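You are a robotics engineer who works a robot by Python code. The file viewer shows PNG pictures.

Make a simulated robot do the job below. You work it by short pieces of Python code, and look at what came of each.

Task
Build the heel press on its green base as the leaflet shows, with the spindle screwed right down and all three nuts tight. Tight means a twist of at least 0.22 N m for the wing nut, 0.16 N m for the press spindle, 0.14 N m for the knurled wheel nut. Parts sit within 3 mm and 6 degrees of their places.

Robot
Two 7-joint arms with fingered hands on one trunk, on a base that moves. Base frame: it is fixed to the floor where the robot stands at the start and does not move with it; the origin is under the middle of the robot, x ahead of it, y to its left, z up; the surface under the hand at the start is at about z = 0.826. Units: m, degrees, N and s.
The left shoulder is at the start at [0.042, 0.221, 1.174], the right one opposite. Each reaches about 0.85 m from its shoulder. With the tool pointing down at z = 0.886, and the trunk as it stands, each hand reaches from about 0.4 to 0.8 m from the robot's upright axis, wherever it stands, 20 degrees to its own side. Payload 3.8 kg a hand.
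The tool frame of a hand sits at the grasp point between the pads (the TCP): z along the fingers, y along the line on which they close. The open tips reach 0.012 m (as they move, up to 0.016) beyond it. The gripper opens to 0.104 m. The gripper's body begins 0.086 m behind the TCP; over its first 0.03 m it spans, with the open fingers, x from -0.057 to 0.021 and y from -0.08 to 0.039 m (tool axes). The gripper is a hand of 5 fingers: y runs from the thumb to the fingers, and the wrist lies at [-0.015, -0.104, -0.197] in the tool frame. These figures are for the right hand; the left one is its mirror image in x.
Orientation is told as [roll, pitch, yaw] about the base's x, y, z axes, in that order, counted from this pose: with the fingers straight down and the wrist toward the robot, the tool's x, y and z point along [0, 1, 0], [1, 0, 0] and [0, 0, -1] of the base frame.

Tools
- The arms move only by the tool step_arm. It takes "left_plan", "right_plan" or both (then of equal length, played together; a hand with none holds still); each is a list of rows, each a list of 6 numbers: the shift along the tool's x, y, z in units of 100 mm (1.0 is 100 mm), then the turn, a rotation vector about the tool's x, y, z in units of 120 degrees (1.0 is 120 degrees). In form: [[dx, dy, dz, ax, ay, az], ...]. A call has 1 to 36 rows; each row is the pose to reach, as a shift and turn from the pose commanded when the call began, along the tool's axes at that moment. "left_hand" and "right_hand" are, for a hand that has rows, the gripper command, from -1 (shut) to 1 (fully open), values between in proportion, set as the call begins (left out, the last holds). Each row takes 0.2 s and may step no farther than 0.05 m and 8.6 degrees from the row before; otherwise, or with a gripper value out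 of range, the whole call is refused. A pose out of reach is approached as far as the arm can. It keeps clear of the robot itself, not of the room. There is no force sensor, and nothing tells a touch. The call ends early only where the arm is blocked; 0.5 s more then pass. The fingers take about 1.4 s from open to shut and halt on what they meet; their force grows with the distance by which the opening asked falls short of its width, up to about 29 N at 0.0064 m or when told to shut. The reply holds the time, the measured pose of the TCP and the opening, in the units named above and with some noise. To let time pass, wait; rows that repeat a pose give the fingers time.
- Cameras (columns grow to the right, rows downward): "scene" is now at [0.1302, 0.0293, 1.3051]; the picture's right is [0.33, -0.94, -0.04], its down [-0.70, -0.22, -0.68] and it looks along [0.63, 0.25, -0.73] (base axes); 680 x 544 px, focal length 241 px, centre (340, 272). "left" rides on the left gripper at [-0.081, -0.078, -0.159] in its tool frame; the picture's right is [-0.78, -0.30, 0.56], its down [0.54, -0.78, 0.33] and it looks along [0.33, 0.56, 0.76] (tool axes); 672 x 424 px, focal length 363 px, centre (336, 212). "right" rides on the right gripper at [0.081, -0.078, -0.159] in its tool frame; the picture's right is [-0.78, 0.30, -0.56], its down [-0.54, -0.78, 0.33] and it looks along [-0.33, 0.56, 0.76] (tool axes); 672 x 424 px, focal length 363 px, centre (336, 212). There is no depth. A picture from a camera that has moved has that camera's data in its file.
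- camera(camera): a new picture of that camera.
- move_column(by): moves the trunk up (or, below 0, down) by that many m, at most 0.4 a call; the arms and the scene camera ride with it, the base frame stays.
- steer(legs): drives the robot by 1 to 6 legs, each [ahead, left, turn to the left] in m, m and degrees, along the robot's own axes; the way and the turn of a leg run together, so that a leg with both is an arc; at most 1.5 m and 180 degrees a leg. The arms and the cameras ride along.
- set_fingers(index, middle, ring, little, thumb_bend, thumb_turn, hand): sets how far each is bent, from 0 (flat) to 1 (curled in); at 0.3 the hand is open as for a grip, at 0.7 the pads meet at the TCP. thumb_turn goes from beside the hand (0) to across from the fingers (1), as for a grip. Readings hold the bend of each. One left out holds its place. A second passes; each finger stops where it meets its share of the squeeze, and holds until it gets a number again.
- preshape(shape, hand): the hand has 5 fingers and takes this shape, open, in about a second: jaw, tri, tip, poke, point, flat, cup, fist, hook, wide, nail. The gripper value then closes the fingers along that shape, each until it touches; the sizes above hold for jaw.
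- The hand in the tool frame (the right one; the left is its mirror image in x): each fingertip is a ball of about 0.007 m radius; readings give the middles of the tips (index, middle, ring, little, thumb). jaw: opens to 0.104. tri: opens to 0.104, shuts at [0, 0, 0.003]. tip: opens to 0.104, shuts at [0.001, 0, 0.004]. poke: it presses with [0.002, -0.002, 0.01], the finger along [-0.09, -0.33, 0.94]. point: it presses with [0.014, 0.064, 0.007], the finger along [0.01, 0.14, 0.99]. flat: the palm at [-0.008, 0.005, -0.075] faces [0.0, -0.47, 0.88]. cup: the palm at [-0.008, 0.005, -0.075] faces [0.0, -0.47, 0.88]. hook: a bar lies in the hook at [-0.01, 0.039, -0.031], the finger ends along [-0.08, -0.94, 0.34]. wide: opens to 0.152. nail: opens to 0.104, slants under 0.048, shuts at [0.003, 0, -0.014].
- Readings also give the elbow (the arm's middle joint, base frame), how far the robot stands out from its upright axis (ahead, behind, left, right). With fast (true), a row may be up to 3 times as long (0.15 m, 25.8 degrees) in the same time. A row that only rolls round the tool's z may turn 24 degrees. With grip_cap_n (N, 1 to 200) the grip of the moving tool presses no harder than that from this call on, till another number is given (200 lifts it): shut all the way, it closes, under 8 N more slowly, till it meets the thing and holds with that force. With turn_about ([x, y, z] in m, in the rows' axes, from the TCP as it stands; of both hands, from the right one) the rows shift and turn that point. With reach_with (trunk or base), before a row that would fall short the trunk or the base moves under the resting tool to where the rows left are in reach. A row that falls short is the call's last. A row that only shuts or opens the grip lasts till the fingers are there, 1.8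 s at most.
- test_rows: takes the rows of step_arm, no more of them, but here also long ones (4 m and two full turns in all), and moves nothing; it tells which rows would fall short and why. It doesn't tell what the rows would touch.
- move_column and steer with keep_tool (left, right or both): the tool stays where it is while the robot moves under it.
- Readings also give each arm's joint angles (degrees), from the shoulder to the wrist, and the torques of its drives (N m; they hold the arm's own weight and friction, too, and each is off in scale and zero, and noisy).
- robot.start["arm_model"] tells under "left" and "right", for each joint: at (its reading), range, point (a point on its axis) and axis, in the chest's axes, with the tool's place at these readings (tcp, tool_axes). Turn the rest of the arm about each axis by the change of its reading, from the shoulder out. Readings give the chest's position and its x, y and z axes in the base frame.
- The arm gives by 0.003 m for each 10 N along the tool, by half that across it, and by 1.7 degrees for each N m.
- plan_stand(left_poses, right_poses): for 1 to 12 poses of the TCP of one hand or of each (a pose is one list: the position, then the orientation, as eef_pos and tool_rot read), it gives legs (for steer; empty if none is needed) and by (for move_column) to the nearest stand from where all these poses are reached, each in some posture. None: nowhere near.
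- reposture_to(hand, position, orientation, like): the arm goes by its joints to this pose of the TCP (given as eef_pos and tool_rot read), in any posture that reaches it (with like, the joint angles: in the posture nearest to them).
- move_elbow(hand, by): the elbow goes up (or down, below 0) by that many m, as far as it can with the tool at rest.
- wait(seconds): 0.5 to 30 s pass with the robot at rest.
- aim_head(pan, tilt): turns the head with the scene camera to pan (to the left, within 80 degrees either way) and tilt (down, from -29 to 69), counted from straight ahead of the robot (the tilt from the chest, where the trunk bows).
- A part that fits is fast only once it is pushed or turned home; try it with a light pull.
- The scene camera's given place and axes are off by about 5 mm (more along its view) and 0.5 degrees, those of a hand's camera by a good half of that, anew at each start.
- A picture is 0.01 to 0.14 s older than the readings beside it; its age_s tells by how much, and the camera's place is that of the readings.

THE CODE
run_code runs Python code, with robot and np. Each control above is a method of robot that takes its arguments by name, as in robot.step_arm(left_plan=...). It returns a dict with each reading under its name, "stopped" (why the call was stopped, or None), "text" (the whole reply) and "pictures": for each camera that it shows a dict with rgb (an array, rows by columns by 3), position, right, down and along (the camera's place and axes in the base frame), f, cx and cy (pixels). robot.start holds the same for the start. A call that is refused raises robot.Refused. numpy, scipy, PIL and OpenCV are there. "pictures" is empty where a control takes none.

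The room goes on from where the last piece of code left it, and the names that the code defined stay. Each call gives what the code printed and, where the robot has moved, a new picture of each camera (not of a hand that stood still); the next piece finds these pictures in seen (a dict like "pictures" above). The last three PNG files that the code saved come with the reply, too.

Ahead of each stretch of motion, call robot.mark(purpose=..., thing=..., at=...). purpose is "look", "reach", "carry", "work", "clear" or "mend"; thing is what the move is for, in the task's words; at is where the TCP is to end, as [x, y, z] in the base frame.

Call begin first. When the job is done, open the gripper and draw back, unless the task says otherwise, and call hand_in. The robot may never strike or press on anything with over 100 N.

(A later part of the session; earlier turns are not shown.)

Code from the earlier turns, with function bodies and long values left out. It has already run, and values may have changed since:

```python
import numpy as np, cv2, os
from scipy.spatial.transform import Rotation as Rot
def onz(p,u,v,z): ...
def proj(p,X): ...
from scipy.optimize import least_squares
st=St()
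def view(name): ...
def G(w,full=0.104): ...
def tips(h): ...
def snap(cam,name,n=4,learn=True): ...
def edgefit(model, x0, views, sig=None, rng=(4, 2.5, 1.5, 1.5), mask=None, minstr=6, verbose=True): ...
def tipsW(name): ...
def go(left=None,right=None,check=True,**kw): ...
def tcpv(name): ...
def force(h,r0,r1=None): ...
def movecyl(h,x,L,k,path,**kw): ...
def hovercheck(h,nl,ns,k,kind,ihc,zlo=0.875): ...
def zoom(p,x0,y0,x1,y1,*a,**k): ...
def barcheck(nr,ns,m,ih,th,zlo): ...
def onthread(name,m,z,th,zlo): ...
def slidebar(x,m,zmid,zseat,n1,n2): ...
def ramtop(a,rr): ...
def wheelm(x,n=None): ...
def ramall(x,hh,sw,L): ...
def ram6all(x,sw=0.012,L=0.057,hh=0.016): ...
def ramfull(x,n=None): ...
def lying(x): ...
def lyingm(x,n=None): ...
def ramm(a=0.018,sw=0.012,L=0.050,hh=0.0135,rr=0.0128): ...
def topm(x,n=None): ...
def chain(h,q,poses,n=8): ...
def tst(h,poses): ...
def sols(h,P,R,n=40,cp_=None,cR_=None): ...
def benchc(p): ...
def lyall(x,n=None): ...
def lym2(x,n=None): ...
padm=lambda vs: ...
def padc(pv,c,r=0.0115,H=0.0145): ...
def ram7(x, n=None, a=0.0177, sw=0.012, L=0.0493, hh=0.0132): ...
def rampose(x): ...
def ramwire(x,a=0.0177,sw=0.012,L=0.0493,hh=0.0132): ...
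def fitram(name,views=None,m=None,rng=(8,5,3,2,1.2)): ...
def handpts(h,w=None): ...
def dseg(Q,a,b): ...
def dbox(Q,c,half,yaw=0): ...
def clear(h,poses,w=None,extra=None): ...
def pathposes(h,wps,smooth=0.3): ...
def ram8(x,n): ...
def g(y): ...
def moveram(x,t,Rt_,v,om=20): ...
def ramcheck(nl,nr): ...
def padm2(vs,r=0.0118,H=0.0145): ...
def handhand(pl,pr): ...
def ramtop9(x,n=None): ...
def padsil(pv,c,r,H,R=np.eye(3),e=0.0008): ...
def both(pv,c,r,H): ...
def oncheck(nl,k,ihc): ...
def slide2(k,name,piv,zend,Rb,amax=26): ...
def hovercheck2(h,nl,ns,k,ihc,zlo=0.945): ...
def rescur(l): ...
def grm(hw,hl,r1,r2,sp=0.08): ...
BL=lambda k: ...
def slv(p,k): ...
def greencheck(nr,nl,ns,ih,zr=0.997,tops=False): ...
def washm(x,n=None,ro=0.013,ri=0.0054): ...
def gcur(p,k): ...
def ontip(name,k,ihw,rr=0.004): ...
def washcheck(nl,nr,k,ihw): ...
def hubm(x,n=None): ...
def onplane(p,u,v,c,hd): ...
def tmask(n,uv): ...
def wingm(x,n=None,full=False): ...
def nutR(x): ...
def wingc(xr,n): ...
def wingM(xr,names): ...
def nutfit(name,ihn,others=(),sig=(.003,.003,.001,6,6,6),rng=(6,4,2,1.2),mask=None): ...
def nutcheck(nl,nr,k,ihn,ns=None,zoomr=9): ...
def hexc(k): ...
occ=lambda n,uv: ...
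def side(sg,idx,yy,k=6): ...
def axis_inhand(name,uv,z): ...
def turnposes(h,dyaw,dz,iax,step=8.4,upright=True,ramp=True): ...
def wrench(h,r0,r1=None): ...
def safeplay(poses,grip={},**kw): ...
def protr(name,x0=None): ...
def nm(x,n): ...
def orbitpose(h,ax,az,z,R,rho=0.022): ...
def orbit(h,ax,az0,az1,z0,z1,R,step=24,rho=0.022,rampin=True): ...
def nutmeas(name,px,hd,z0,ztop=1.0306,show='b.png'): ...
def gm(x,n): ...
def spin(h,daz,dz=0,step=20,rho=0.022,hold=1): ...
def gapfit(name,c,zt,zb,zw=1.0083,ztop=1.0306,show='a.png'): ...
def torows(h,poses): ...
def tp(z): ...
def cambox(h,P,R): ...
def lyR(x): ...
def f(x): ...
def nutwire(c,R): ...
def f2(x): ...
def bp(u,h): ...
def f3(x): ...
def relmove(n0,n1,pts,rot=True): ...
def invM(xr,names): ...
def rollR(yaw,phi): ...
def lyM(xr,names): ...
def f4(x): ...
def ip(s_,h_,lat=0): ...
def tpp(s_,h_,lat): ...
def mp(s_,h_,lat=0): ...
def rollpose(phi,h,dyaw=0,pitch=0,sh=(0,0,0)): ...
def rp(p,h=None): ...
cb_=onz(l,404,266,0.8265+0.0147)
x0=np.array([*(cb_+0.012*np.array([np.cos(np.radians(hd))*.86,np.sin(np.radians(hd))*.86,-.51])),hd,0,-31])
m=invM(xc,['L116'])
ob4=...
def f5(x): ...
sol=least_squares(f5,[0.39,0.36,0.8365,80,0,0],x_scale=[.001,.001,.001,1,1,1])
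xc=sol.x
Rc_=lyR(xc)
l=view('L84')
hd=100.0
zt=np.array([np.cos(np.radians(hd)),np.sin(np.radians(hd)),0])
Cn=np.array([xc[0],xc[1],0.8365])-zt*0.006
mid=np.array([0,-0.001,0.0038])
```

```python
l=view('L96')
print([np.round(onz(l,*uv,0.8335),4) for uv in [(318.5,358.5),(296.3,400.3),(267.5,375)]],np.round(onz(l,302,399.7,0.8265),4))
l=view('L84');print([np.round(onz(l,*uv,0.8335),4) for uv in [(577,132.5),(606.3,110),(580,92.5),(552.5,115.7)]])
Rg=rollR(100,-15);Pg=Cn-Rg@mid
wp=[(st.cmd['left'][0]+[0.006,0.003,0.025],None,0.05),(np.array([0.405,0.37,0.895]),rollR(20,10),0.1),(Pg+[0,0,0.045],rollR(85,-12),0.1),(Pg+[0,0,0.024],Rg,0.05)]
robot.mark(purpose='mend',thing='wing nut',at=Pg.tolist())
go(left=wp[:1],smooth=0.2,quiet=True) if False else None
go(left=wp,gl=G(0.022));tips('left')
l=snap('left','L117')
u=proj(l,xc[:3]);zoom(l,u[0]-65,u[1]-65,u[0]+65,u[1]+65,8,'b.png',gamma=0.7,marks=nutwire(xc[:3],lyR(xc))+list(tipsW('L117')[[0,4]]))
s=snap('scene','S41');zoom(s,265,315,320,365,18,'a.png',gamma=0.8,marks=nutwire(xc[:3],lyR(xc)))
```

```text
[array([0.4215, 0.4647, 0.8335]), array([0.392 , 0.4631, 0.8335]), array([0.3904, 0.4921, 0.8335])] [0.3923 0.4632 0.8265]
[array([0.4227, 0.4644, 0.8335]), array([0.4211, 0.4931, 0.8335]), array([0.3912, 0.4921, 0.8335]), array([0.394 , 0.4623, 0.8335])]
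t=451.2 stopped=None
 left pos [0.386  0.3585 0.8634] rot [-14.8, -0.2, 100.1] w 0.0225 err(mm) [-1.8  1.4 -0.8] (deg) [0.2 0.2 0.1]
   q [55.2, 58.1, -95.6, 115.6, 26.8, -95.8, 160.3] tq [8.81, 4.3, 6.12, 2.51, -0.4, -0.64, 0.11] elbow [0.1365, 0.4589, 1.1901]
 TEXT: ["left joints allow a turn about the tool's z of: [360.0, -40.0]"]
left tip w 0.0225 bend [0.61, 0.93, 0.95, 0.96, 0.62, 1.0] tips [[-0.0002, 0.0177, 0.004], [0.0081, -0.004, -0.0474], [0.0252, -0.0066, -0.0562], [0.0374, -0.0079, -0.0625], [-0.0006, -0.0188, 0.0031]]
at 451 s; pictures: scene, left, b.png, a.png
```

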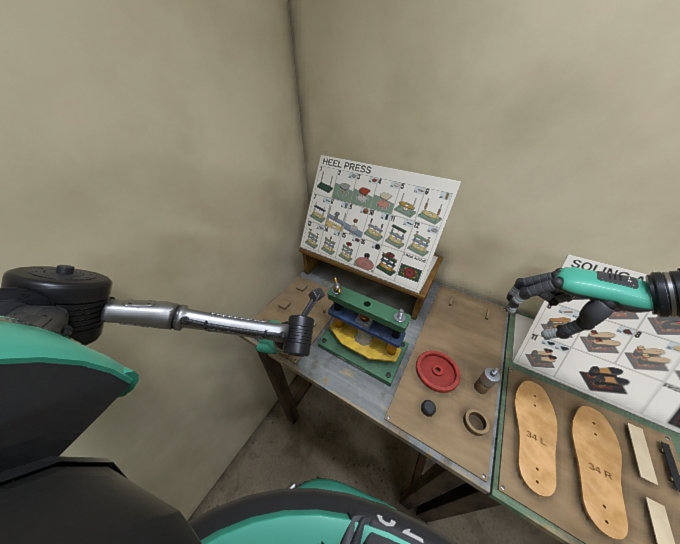

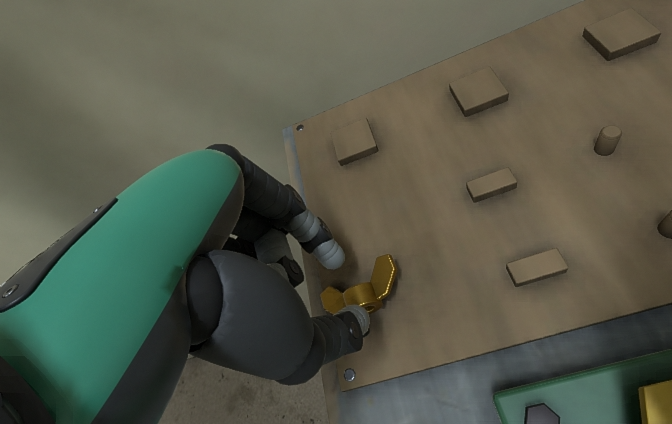

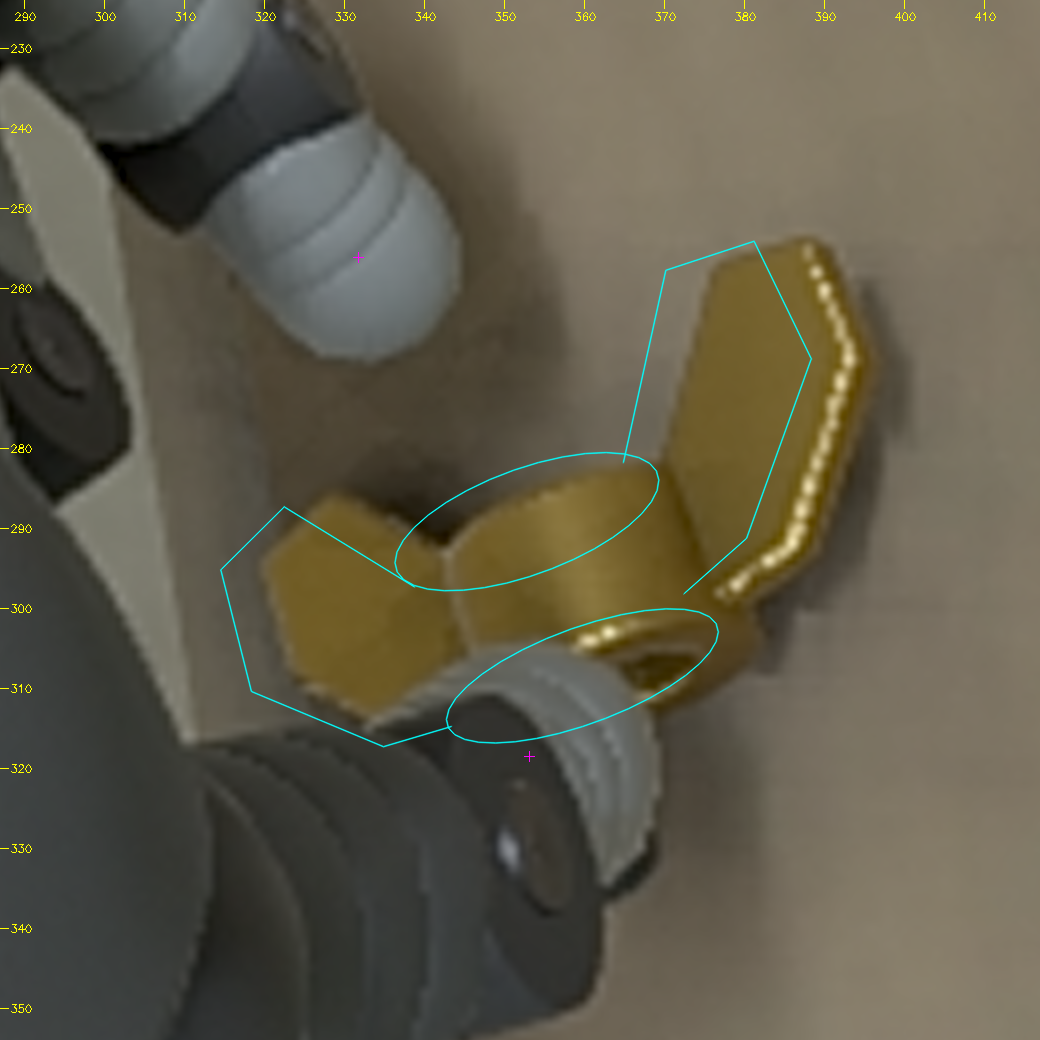

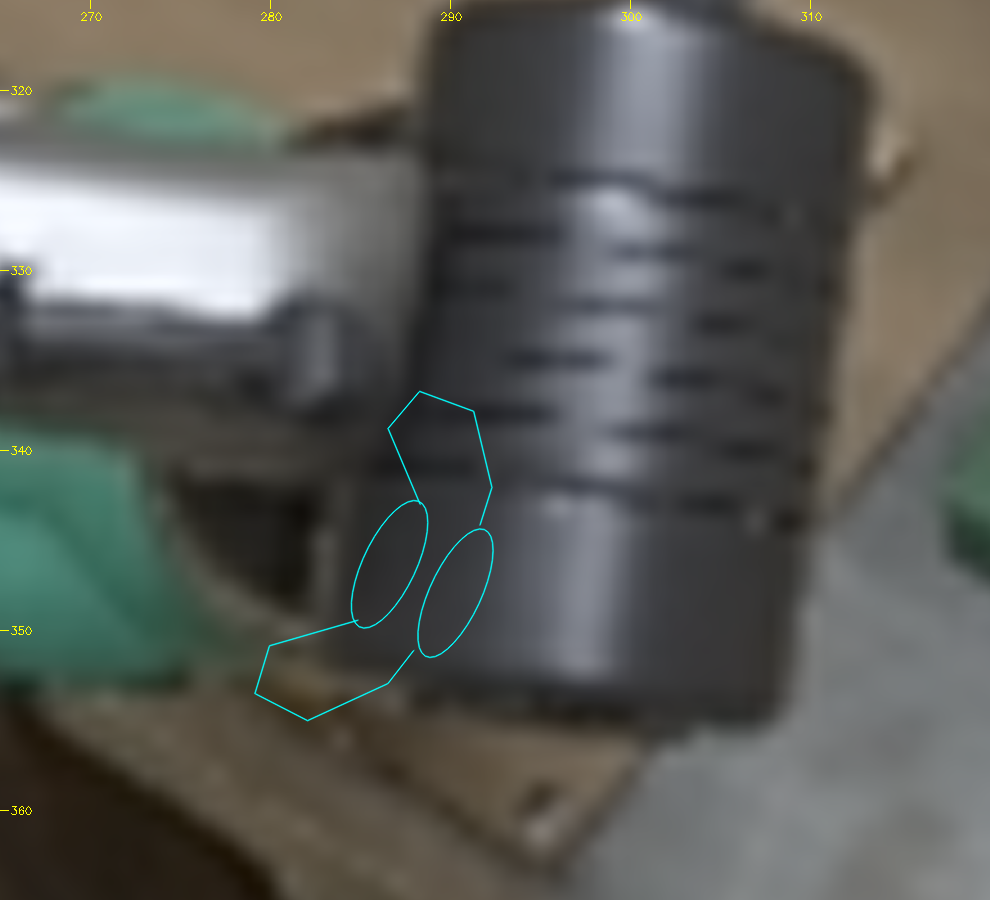

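```python
l=view('L117')
ob4=[((18,10.5),(376,257.5),1),((25,8.8),(387.5,254),1),((25.4,-1),(393.3,269),1),((16,-9.8),(386,292),1),((9.9,-0.3),(369.7,282),1),((10,-11),(376.5,298.5),1),((9.9,-0.3),(343,293),-1),((18,10.5),(328.5,285.5),-1),((25,8.8),(319.7,294.7),-1),((25.4,-1),(323.5,308.7),-1)]
sol=least_squares(f4,xc,x_scale=[.001,.001,.001,1,1,1]);xd=sol.x;print(np.round(xd,4),np.round(sol.fun,1))
e=tcpv('L117')[0]-st.cmd['left'][0];print(e)
hd=xd[3];zt=np.array([np.cos(np.radians(hd)),np.sin(np.radians(hd)),0]);wa=np.array([zt[1],-zt[0],0])
Cn=np.array([xd[0],xd[1],0.8365])-zt*0.006;mid=np.array([-0.0004,-0.0006,0.0036])
Rg=Rot.from_rotvec(wa*np.radians(1.2)).as_matrix()@rollR(hd,-15);print((Rg@np.array([0.0004,0.0365,0.0009]))[2])
e[2]=0;Pg=Cn-Rg@mid-e
go(left=[(Pg+[0,0,0.016],Rg,0.02),(Pg,Rg,0.025)],smooth=0.2)
l=snap('left','L118')
u=proj(l,xd[:3]);zoom(l,u[0]-65,u[1]-60,u[0]+65,u[1]+70,8,'b.png',gamma=0.7,marks=nutwire(xd[:3],lyR(xd))+list(tipsW('L118')[[0,4]]))
print('tips in nut frame',np.round((tipsW('L118')[[0,4]]-xd[:3])@lyR([*xd[:4],0,0])*1000,1),tcpv('L118')[0]-st.cmd['left'][0])
```

```text
[  0.3908   0.3622   0.8365  98.0111 -16.9623  -0.3905] [-0.   0.  -0.5  0.2  0.5  0.2 -0.9 -0.5  0.8 -1.1  0.3 -0.2  0.2  3.1
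 -0.5  0.1  0.3 -1.6 -0.1 -0.3  0.  -0.1]
[-0.00096502  0.00050429 -0.00044342]
-0.00020824917149499364
t=453.0 stopped=None
 left pos [0.3899 0.358  0.8389] rot [-14.7, -1.2, 97.9] w 0.0225 err(mm) [-1.3  1.9 -1. ] (deg) [-0.   0.3 -0.1]
   q [53.3, 55.4, -96.8, 111.5, 23.7, -93.5, 159.8] tq [9.58, 3.11, 6.05, 2.34, -0.54, -0.56, 0.09] elbow [0.1398, 0.4519, 1.1805]
 TEXT: ["left joints allow a turn about the tool's z of: [130.0, -50.0]"]
tips in nut frame [[  0.5   0.6  12.2]
 [  0.7   0.4 -24.3]] [-0.00031069  0.0005011  -0.00053824]
at 453 s; pictures: scene, left, b.png
```

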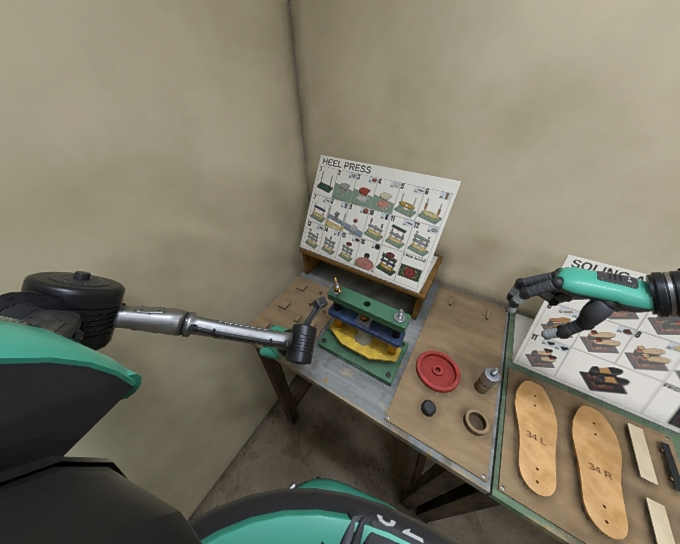

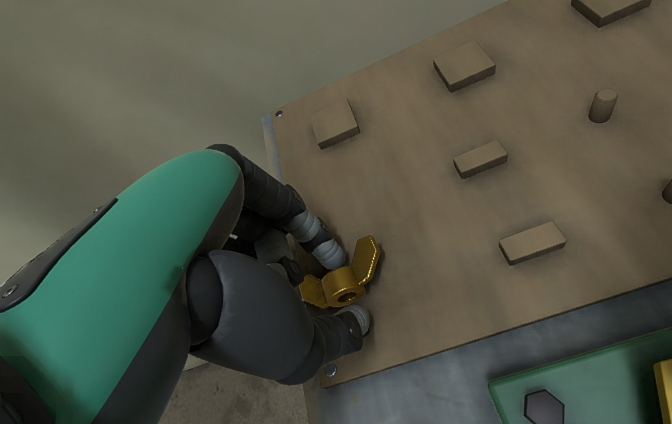

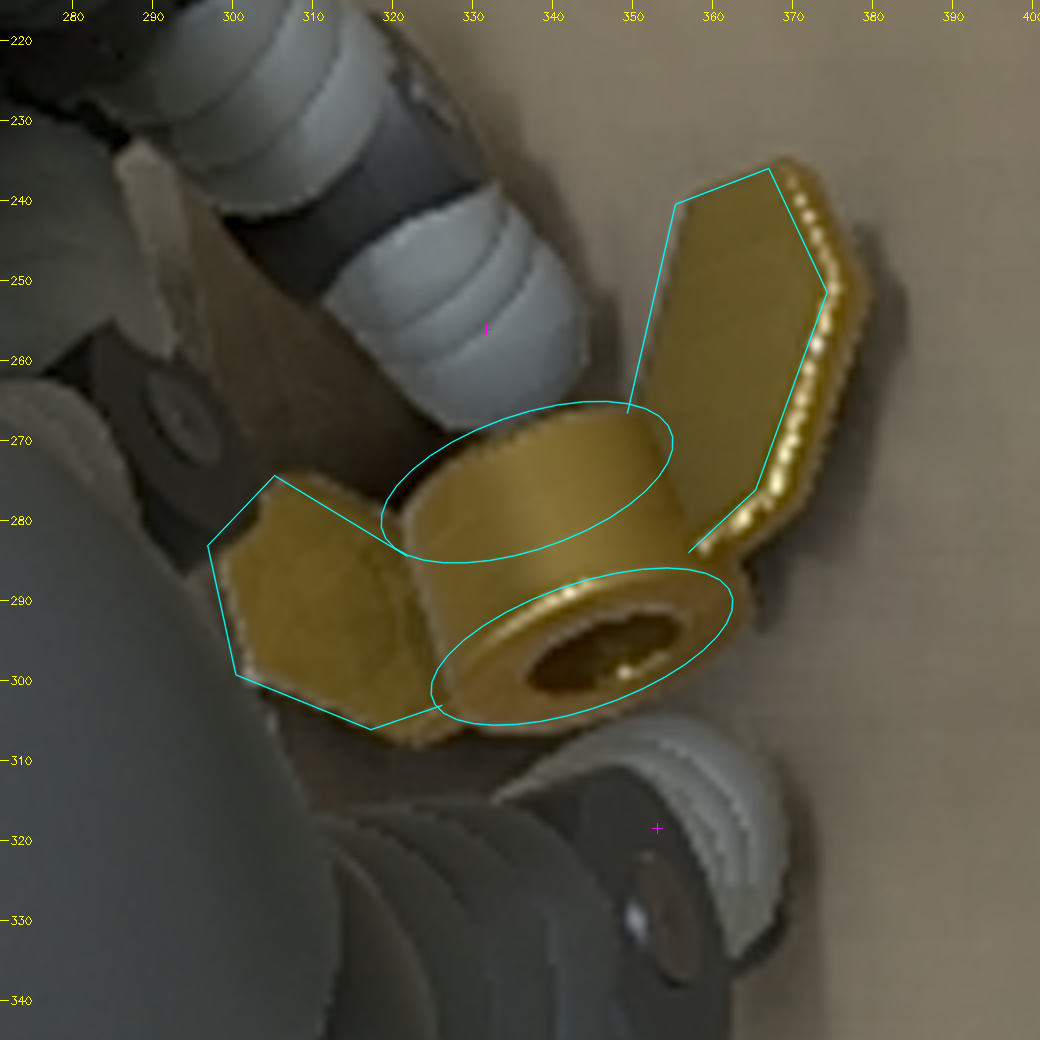

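```python
Pq=st.cmd['left'][0]+[0.0003,0,0.0005]
safeplay({'left':[(Pq,Rg)]*3},{'left':-1},grip_cap_n=6);tips('left')
l=snap('left','L119');zoom(l,285,220,405,340,8,'a.png',gamma=0.7)
w0=st.r['left_width']
if 0.003<w0<0.016:
    go(left=[(Pq+[0.003,0.002,0.003],None,0.02),(Pq+[0.022,0.030,0.005],rollR(85,-11),0.04)]);tips('left')
    l=snap('left','L120');zoom(l,285,220,405,340,8,'b.png',gamma=0.7)
```

```text
t=454.9 stopped=None
 left pos [0.3908 0.3587 0.8408] rot [-14.7, -1.2, 97.9] w 0.0016 err(mm) [-0.7  2.6  0.4] (deg) [-0.   0.3 -0.1]
   q [53.4, 55.4, -96.7, 111.4, 23.8, -93.5, 159.7] tq [10.66, 3.61, 6.25, 2.66, -0.49, -0.71, 0.03] elbow [0.1398, 0.4519, 1.1805]
 TEXT: ["left joints allow a turn about the tool's z of: [130.0, -50.0]"]
left tip w 0.0016 bend [0.66, 0.98, 0.99, 1.0, 0.7, 1.0] tips [[-0.0013, 0.0103, 0.0037], [0.0081, -0.0037, -0.055], [0.0249, -0.0059, -0.0616], [0.0356, -0.0071, -0.0668], [-0.0007, -0.0096, 0.0039]]
at 455 s; pictures: scene, left, a.png
```

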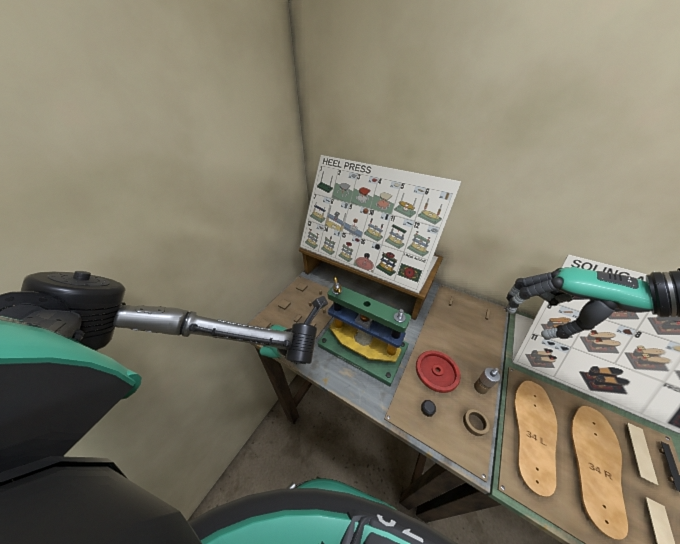

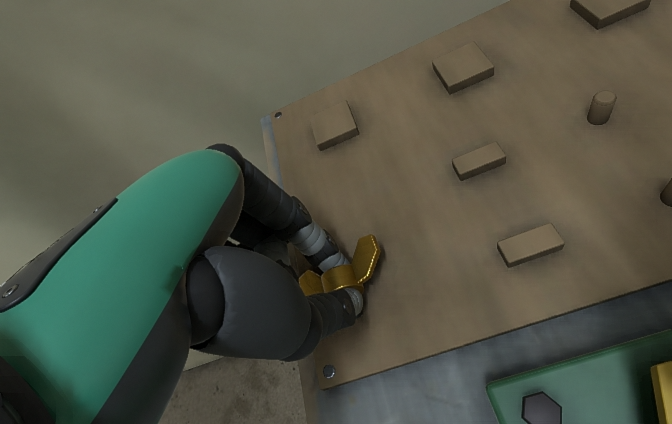

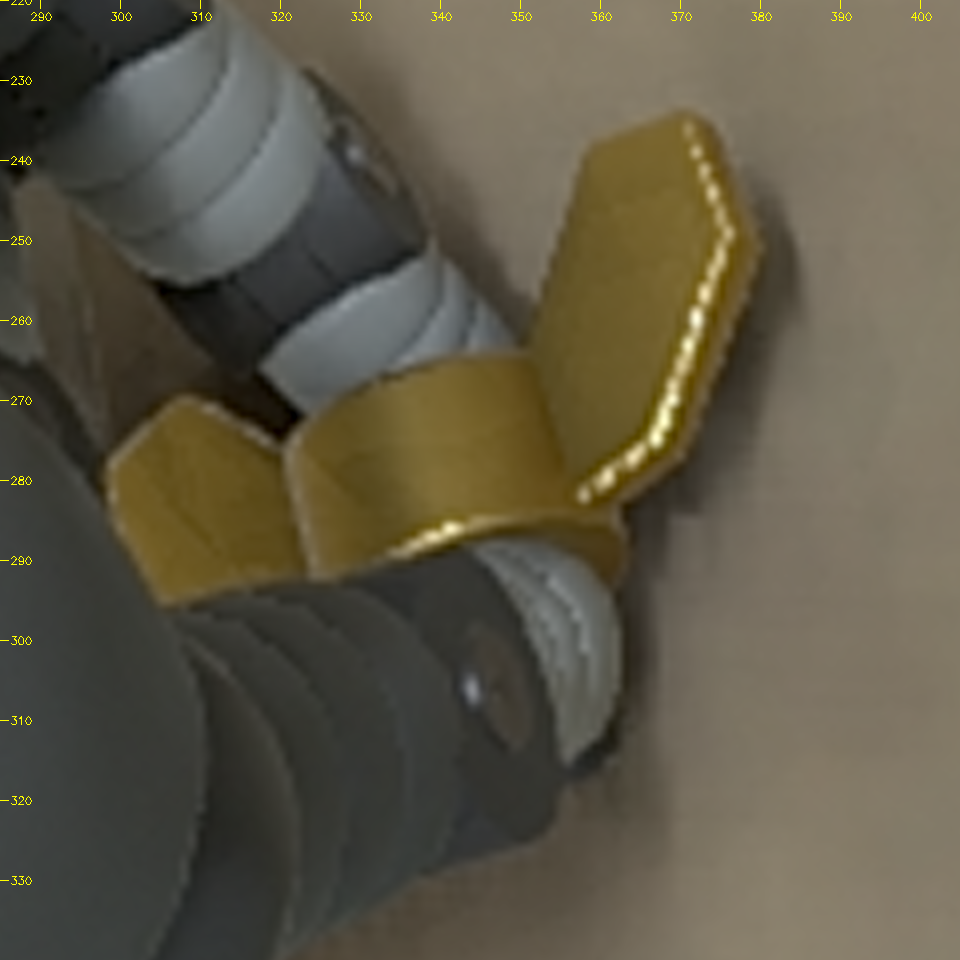

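```python
go(left=[(Pq+[0.003,0.002,0.003],None,0.02),(Pq+[0.025,0.035,0.006],rollR(80,-10),0.04)]);tips('left')
l=snap('left','L120');zoom(l,285,220,405,340,8,'b.png',gamma=0.7)
```

```text
t=457.0 stopped=None
 left pos [0.4154 0.3926 0.8473] rot [-10.2, 0.0, 80.0] w 0.0029 err(mm) [-1.1  1.5  0.9] (deg) [-0.  -0.2  0. ]
   q [59.1, 62.2, -99.4, 110.1, 23.4, -78.4, 138.9] tq [9.98, 4.61, 6.65, 1.6, -0.65, -0.41, 0.04] elbow [0.1226, 0.4677, 1.2062]
 TEXT: ["left joints allow a turn about the tool's z of: [360.0, -80.0]"]
left tip w 0.0029 bend [0.66, 0.97, 0.99, 0.99, 0.69, 1.0] tips [[-0.0013, 0.0103, 0.0037], [0.0073, -0.0037, -0.0529], [0.0252, -0.0059, -0.0615], [0.0364, -0.0067, -0.0658], [-0.0007, -0.0088, 0.0031]]
at 457 s; pictures: scene, left, b.png
```

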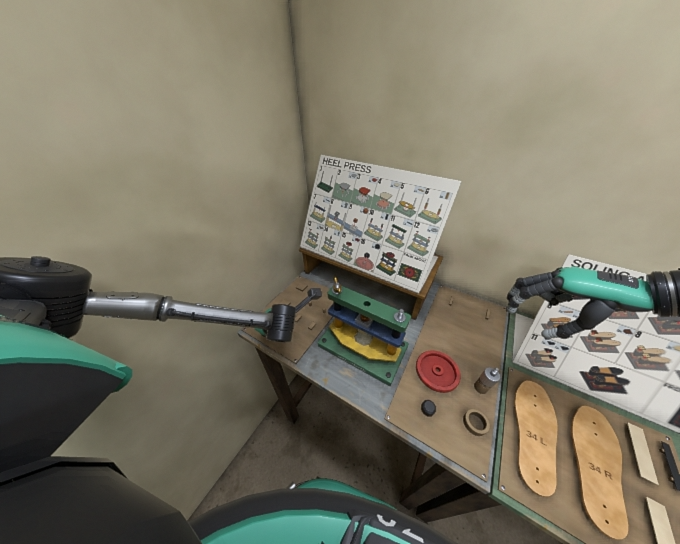

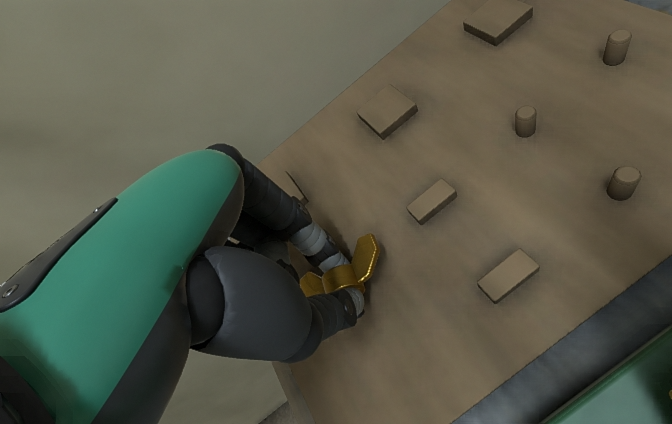

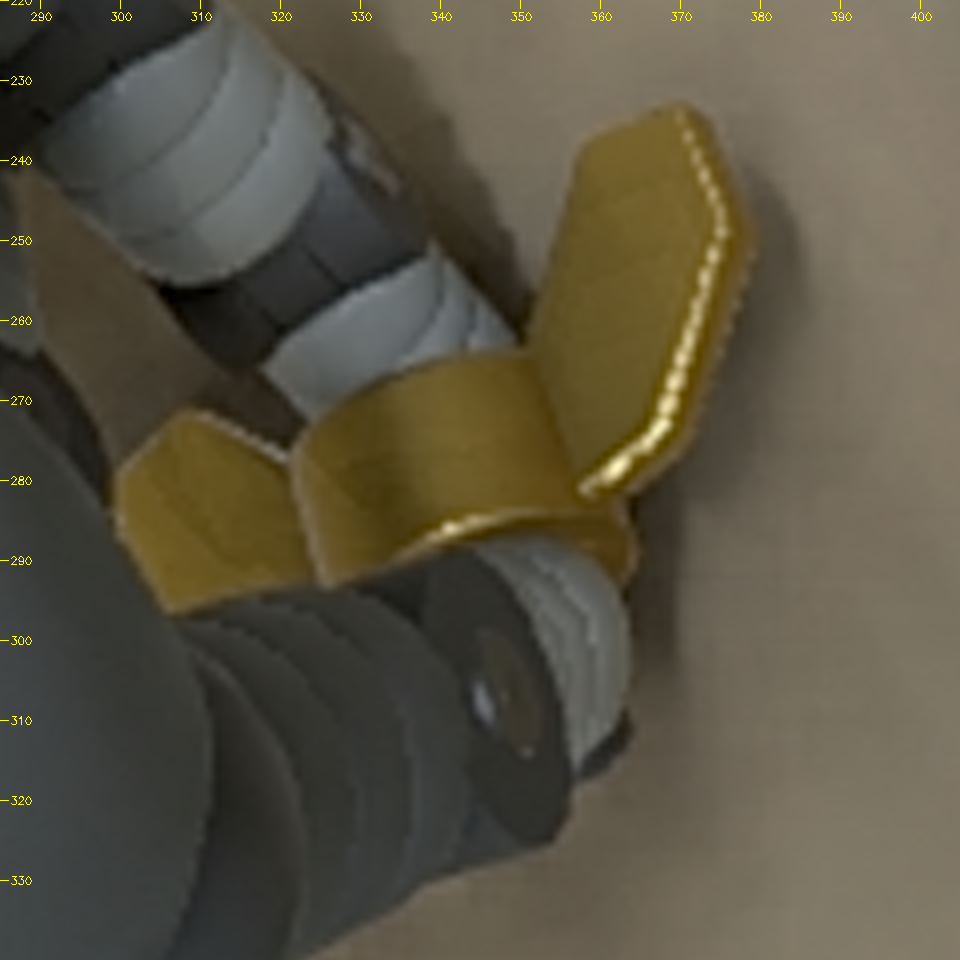

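```python
cp=np.array(st.r['chest position']);cRm=np.array(st.r['chest axes']).T
nb=np.array([np.cos(np.radians(3.3)),np.sin(np.radians(3.3)),0]);tb=np.array([-nb[1],nb[0],0]);F3=np.array([0.4213,0.4787,0.8265])
pinc=np.array([-0.001,0.0007,0.0035]);Rk3=rollR(3.3,-3)
def hp(u,h,lat=0,R=None):
    R=Rk3 if R is None else R
    return F3+nb*u+tb*lat+[0,0,h]-R@pinc
wp=[(np.array([0.436,0.425,0.853]),rollR(50,-6),0.05,36),(hp(0.031,0.022,-0.004),rollR(8,-3),0.05,36),(hp(0.031,0.014),Rk3,0.025)]
ps=pathposes('left',wp);print(len(ps));clear('left',ps,0.01)
chain('left',np.array(st.r['left_joint angles']),[st.cmd['left']]+ps[1::2]+[ps[-1]],n=3)
go(left=wp);tips('left')
l=snap('left','L121');u=proj(l,F3);zoom(l,285,220,425,400,6,'b.png',gamma=0.7,marks=[np.array([F3+tb*0.0145+[0,0,0.007],F3-tb*0.0145+[0,0,0.007],F3-tb*0.0145-nb*0.03+[0,0,0.007]])])
print(tcpv('L121')[0]-st.cmd['left'][0])
```

```text
14
left clear mm (row,pt) {'postL': (28, 0, 28), 'postR': (167, 0, 28), 'blue': (54, 0, 28), 'shelf': (156, 11, 4), 'leaflet': (137, 13, 11), 'green': (8, 0, 28), 'yellow': (93, 0, 23), 'base': (74, 0, 21)}
[0.422 0.401 0.848] [  60.   64. -101.  110.   22.  -72.  131.] e 0.0000 a 0.00 elbow [0.116 0.472 1.217]
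[0.431 0.416 0.851] [  63.   68. -102.  108.   21.  -61.  118.] e 0.0000 a 0.00 elbow [0.103 0.478 1.23 ]
[0.438 0.432 0.853] [  65.   71. -104.  106.   21.  -49.  104.] e 0.0000 a 0.00 elbow [0.091 0.482 1.24 ]
[0.443 0.449 0.853] [  67.   73. -106.  101.   25.  -35.   88.] e 0.0000 a 0.00 elbow [0.083 0.484 1.248]
[0.448 0.466 0.852] [  73.   73. -112.   95.   37.  -22.   66.] e 0.0000 a 0.00 elbow [0.085 0.485 1.256]
[0.452 0.479 0.849] [  85.   70. -127.   89.   64.  -11.   35.] e 0.0000 a 0.01 elbow [0.103 0.485 1.269]
[0.451 0.482 0.844] [  89.   68. -134.   86.   81.   -7.   18.] e 0.0000 a 0.01 elbow [0.115 0.483 1.274]
[0.451 0.482 0.844] [  89.   68. -134.   86.   81.   -7.   18.] e 0.0000 a 0.00 elbow [0.115 0.483 1.274]
t=460.3 stopped=None
 left pos [0.4511 0.4822 0.8442] rot [-2.8, 0.4, 3.4] w 0.0039 err(mm) [-0.4  0.6  0.3] (deg) [0.2 0.4 0.1]
   q [80.7, 70.1, -122.2, 86.3, 80.0, -11.1, 15.3] tq [11.43, 2.0, 7.05, -0.63, -0.02, 0.71, 0.09] elbow [0.1018, 0.4835, 1.2633]
 TEXT: ["left joints allow a turn about the tool's z of: [0.0, 0.0]"]
left tip w 0.0039 bend [0.67, 0.97, 0.99, 0.99, 0.69, 1.0] tips [[-0.0013, 0.0103, 0.0037], [0.0073, -0.0037, -0.0529], [0.0252, -0.0059, -0.0615], [0.0364, -0.0067, -0.0658], [-0.0004, -0.0088, 0.0027]]
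[-2.11730553e-04 -4.62603786e-05 -4.48701546e-04]
at 460 s; pictures: scene, left, b.png
```

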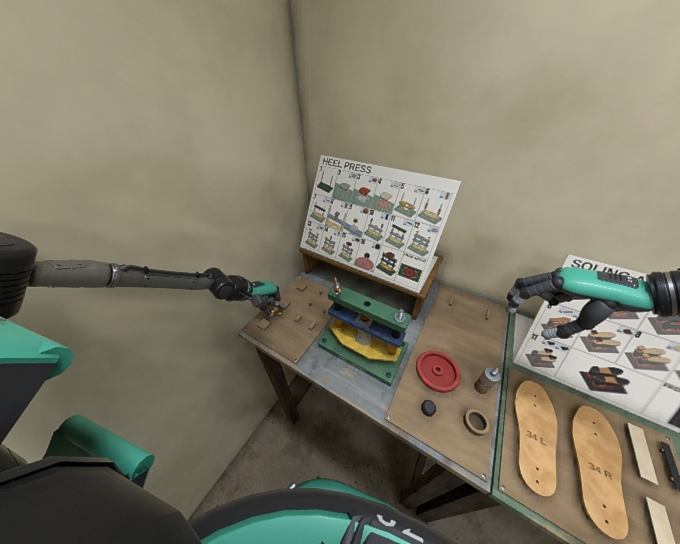

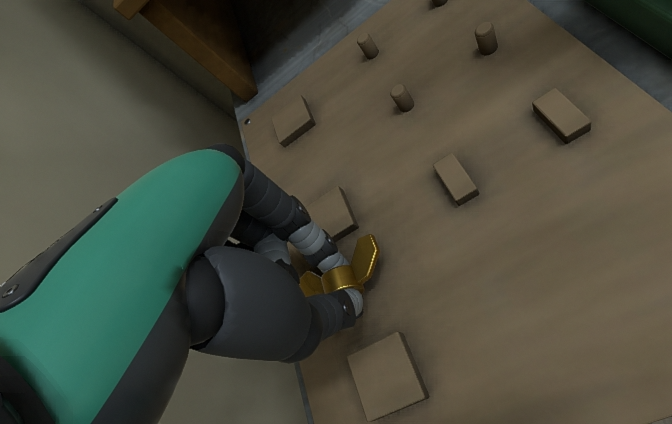

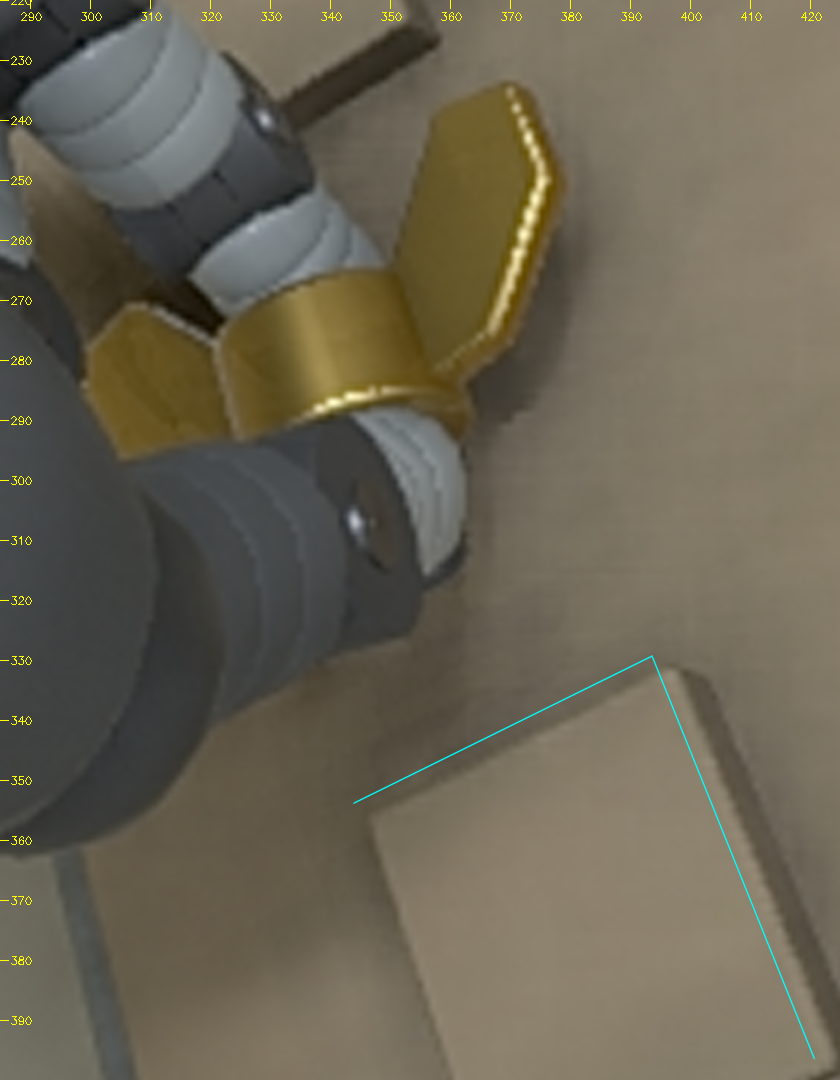

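```python
l=view('L121');c1=onz(l,346.5,356.5,0.8335);c2=onz(l,397.5,331,0.8335);print(c1,c2,onz(l,402.5,333,0.8265))
F3=(c1+c2)/2;F3[2]=0.8265;e=np.array([-0.0002,0.0001,-0.0001])
def hp(u,h,lat=0,R=None,pt=None):
    R=Rk3 if R is None else R
    return F3+nb*u+tb*lat+[0,0,h]-R@(pinc if pt is None else pt)-e
go(left=[(hp(0.0255,0.0102),Rk3,0.015)],smooth=0.2,quiet=True)
Rk4=Rot.from_rotvec(tb*np.radians(14)).as_matrix()@Rk3
idx=np.array([-0.0003,0.0150,0.0040])
wp=[(hp(0.0255,0.0105),Rk3,0.0005),(hp(0.0415,0.0175,0,Rk4,idx),Rk4,0.02,18),(hp(0.0215,0.0175,0,Rk4,idx),Rk4,0.018)]
print((Rk4@[0,1,0]).round(2))
go(left=wp,gl=G(0.017),smooth=0.2);tips('left')
l=snap('left','L122');zoom(l,285,220,425,360,7,'b.png',gamma=0.7,marks=[np.array([c1,c2]),tipsW('L122')[0]])
T=tipsW('L122')[0]-F3;print('index u,lat,h',np.round(np.array([T@nb,T@tb,T[2]])*1000,1))
s=snap('scene','S42');zoom(s,250,290,300,335,20,'a.png',gamma=0.8)
```

```text
[0.41880224 0.49212193 0.8335    ] [0.42071869 0.46266576 0.8335    ] [0.42055941 0.46299055 0.8265    ]
[ 0.97  0.06 -0.24]
t=465.2 stopped=None
 left pos [0.4278 0.4794 0.8516] rot [-3.1, 13.7, 3.3] w 0.0157 err(mm) [-0.   1.1  0. ] (deg) [-0.1 -0.3  0. ]
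   q [80.9, 69.6, -116.9, 85.6, 89.1, -29.9, 7.1] tq [11.15, 2.73, 7.27, -0.47, 0.14, 0.5, -0.07] elbow [0.108, 0.4876, 1.2616]
 TEXT: ["left joints allow a turn about the tool's z of: [0.0, 0.0]"]
left tip w 0.0157 bend [0.63, 0.93, 0.95, 0.96, 0.64, 1.0] tips [[0.0005, 0.0154, 0.0045], [0.0088, -0.0044, -0.0474], [0.0246, -0.0067, -0.0555], [0.037, -0.0079, -0.0617], [0.0008, -0.0169, 0.0032]]
index u,lat,h [21.6  1.4 15.1]
at 465 s; pictures: scene, left, b.png, a.png
```

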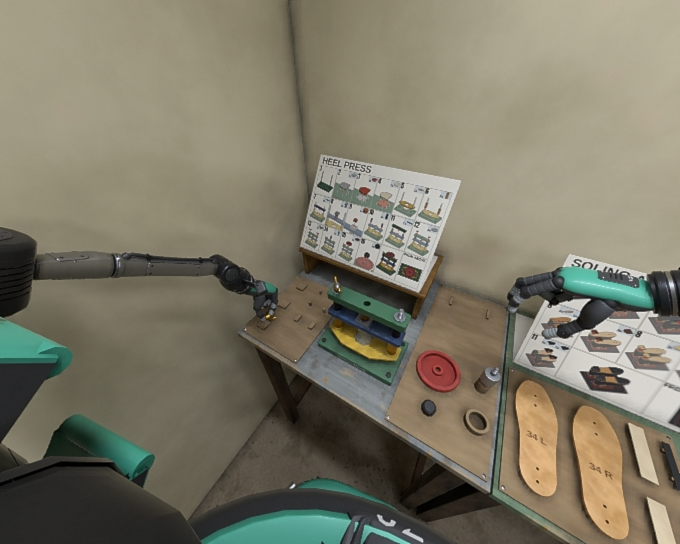

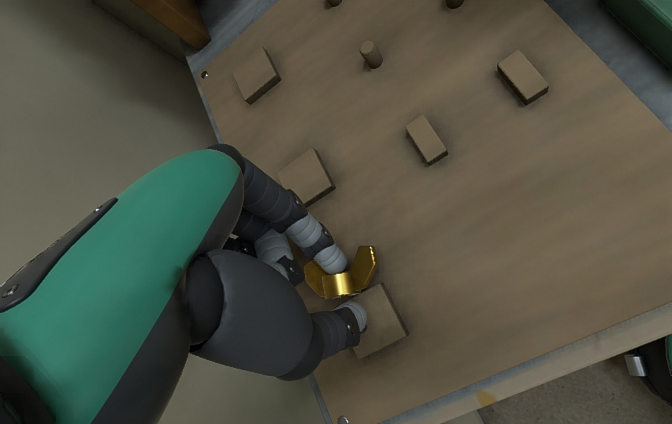

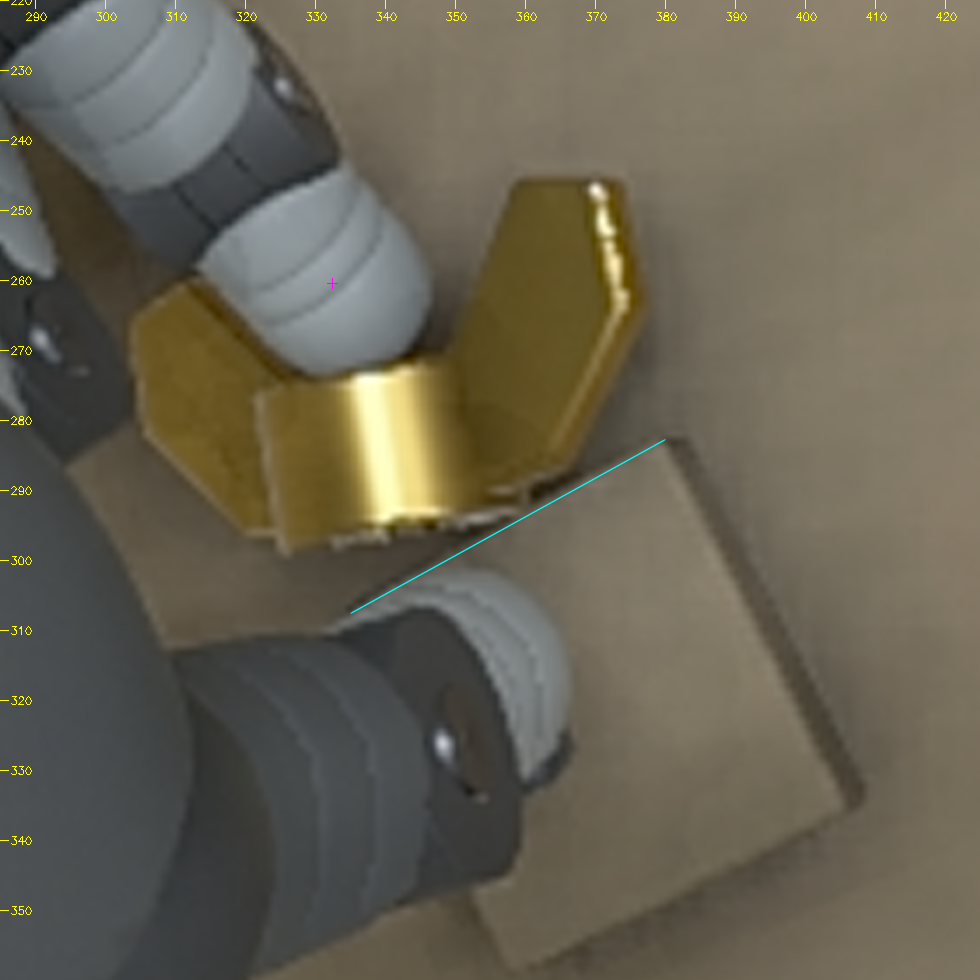

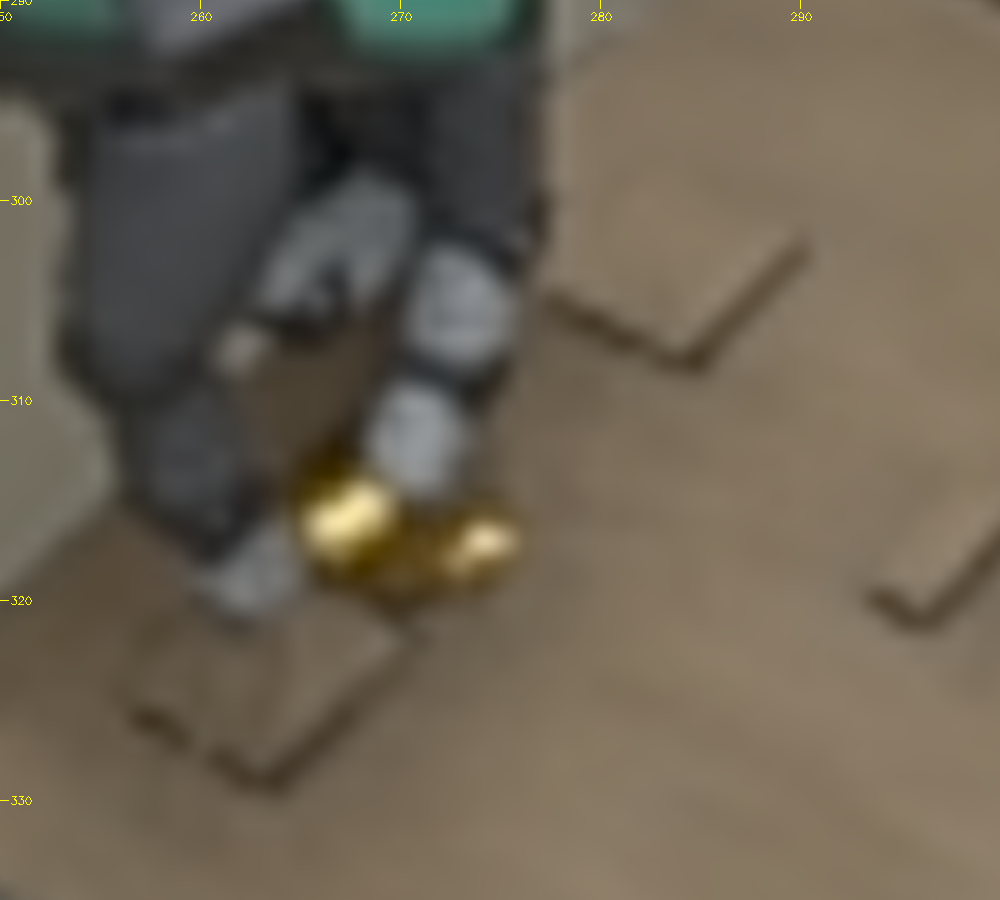

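```python
l=view('L122')
ob4=[((18,10.5),(358.5,245.5),1),((25,8.8),(370,246),1),((25.4,-1),(374,264.5),1),((16,-9.8),(363.5,287),1),((9.9,-0.3),(348,273),1),((10,-11),(352.5,290.5),1),((18,10.5),(312,260.5),-1),((25,8.8),(303.3,266),-1),((25.4,-1),(304.5,280),-1),((16,-9.8),(320,295.5),-1)]
sol=least_squares(f4,[0.433,0.481,0.8365,-10,-18,0],x_scale=[.001,.001,.001,1,1,1]);xe=sol.x;print(np.round(xe,4),np.round(sol.fun,1));Re=lyR(xe)
zoom(l,285,220,425,360,7,'b.png',gamma=0.7,marks=nutwire(xe[:3],Re)+[np.array([c1,c2]),tipsW('L122')[0]])
for nm_,p in [('top',xe[:3]),('bottom',xe[:3]+Re@[0,0,-0.012]),('index',tipsW('L122')[0])]:
    T=p-F3;print(nm_,np.round(np.array([T@nb,T@tb,T[2]])*1000,1))
print(tcpv('L122')[0]-st.cmd['left'][0])
```

```text
[  0.4347   0.4812   0.8369 -13.7746 -17.239    0.1657] [-0.1  1.1 -0.5  0.8 -0.4  1.2 -1.3 -0.7  2.2 -3.   1.2 -0.1 -0.7 -0.2
  0.3 -0.6  0.9  2.1 -1.4 -0.5  0.4  0.1]
top [15.1  2.9 10.4]
bottom [ 3.7  6.4 10.3]
index [21.6  1.4 15.1]
[-0.00046792  0.00064017 -0.00195999]
at 465 s; pictures: b.png
```

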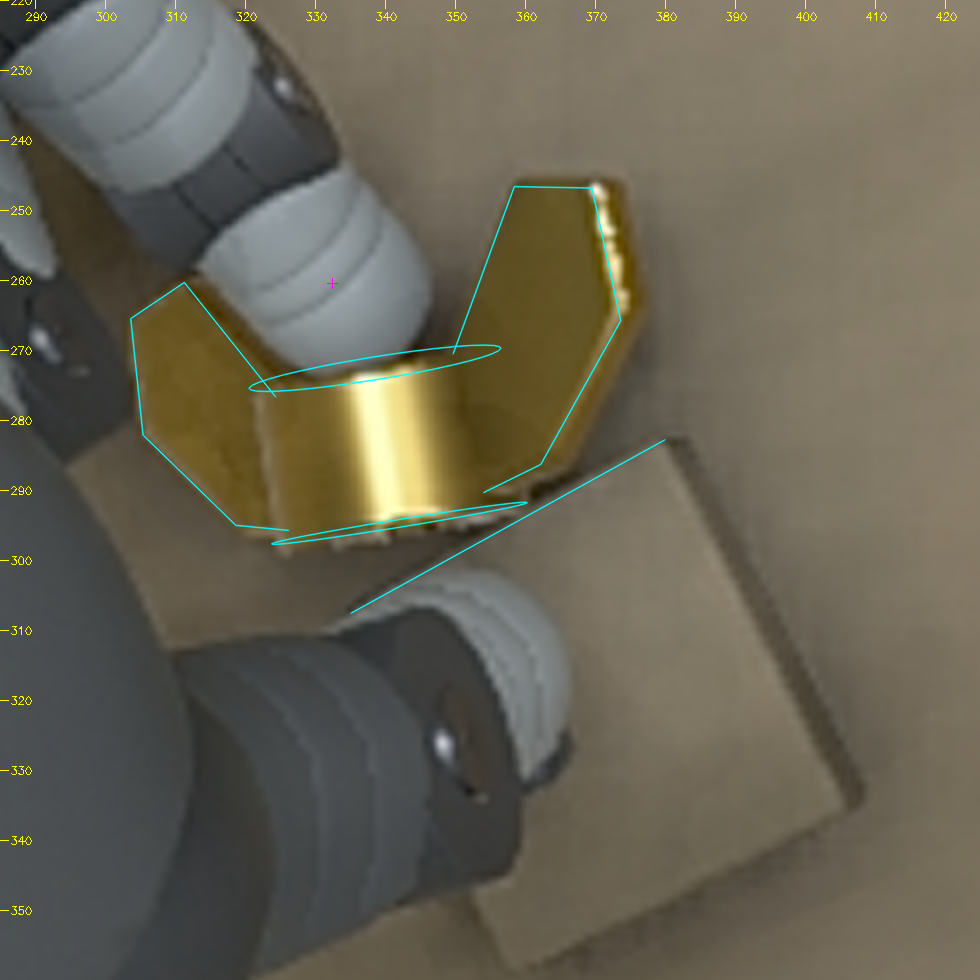

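```python
idx=np.array([0.0002,0.0152,0.0042]);e=np.array([-0.0003,0.0007,-0.0005])
path=[(20.8,17.8,1.5),(20.0,17.8,3.3),(19.2,17.8,5.0),(18.3,18.3,5.8),(17,19.4,6),(15.5,20.7,6),(14,21.9,6),(12.5,22.9,6),(11,23.7,6),(9.7,24.3,6),(8.7,24.6,6),(8.7,24.6,6)]
ps=[(hp(u/1000,h/1000,la/1000,Rk4,idx),Rk4) for u,h,la in path]
r0=dict(st.r)
safeplay({'left':ps});tips('left');print(force('left',r0))
l=snap('left','L123');zoom(l,285,220,425,360,7,'b.png',gamma=0.7,marks=[np.array([c1,c2]),tipsW('L123')[0]])
T=tipsW('L123')[0]-F3;print('index u,lat,h',np.round(np.array([T@nb,T@tb,T[2]])*1000,1))
s=snap('scene','S43');zoom(s,250,290,300,335,20,'a.png',gamma=0.8)
```

```text
t=467.9 stopped=None
 left pos [0.4138 0.4832 0.8581] rot [-3.1, 13.7, 3.3] w 0.0157 err(mm) [-0.9  0.8 -1.3] (deg) [-0.1 -0.3  0. ]
   q [81.6, 72.8, -116.5, 88.4, 88.1, -30.9, 6.8] tq [10.27, 2.35, 7.33, -0.29, 0.08, 0.43, 0.11] elbow [0.0915, 0.486, 1.2668]
 TEXT: ["left joints allow a turn about the tool's z of: [0.0, 0.0]"]
left tip w 0.0157 bend [0.63, 0.93, 0.95, 0.96, 0.64, 1.0] tips [[0.0005, 0.0154, 0.0045], [0.0088, -0.0044, -0.0474], [0.0246, -0.0067, -0.0555], [0.037, -0.0079, -0.0617], [0.0008, -0.0169, 0.0032]]
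[-0.3  0.8  1.2]
index u,lat,h [ 8.   7.  24.3]
at 468 s; pictures: scene, left, b.png, a.png
```

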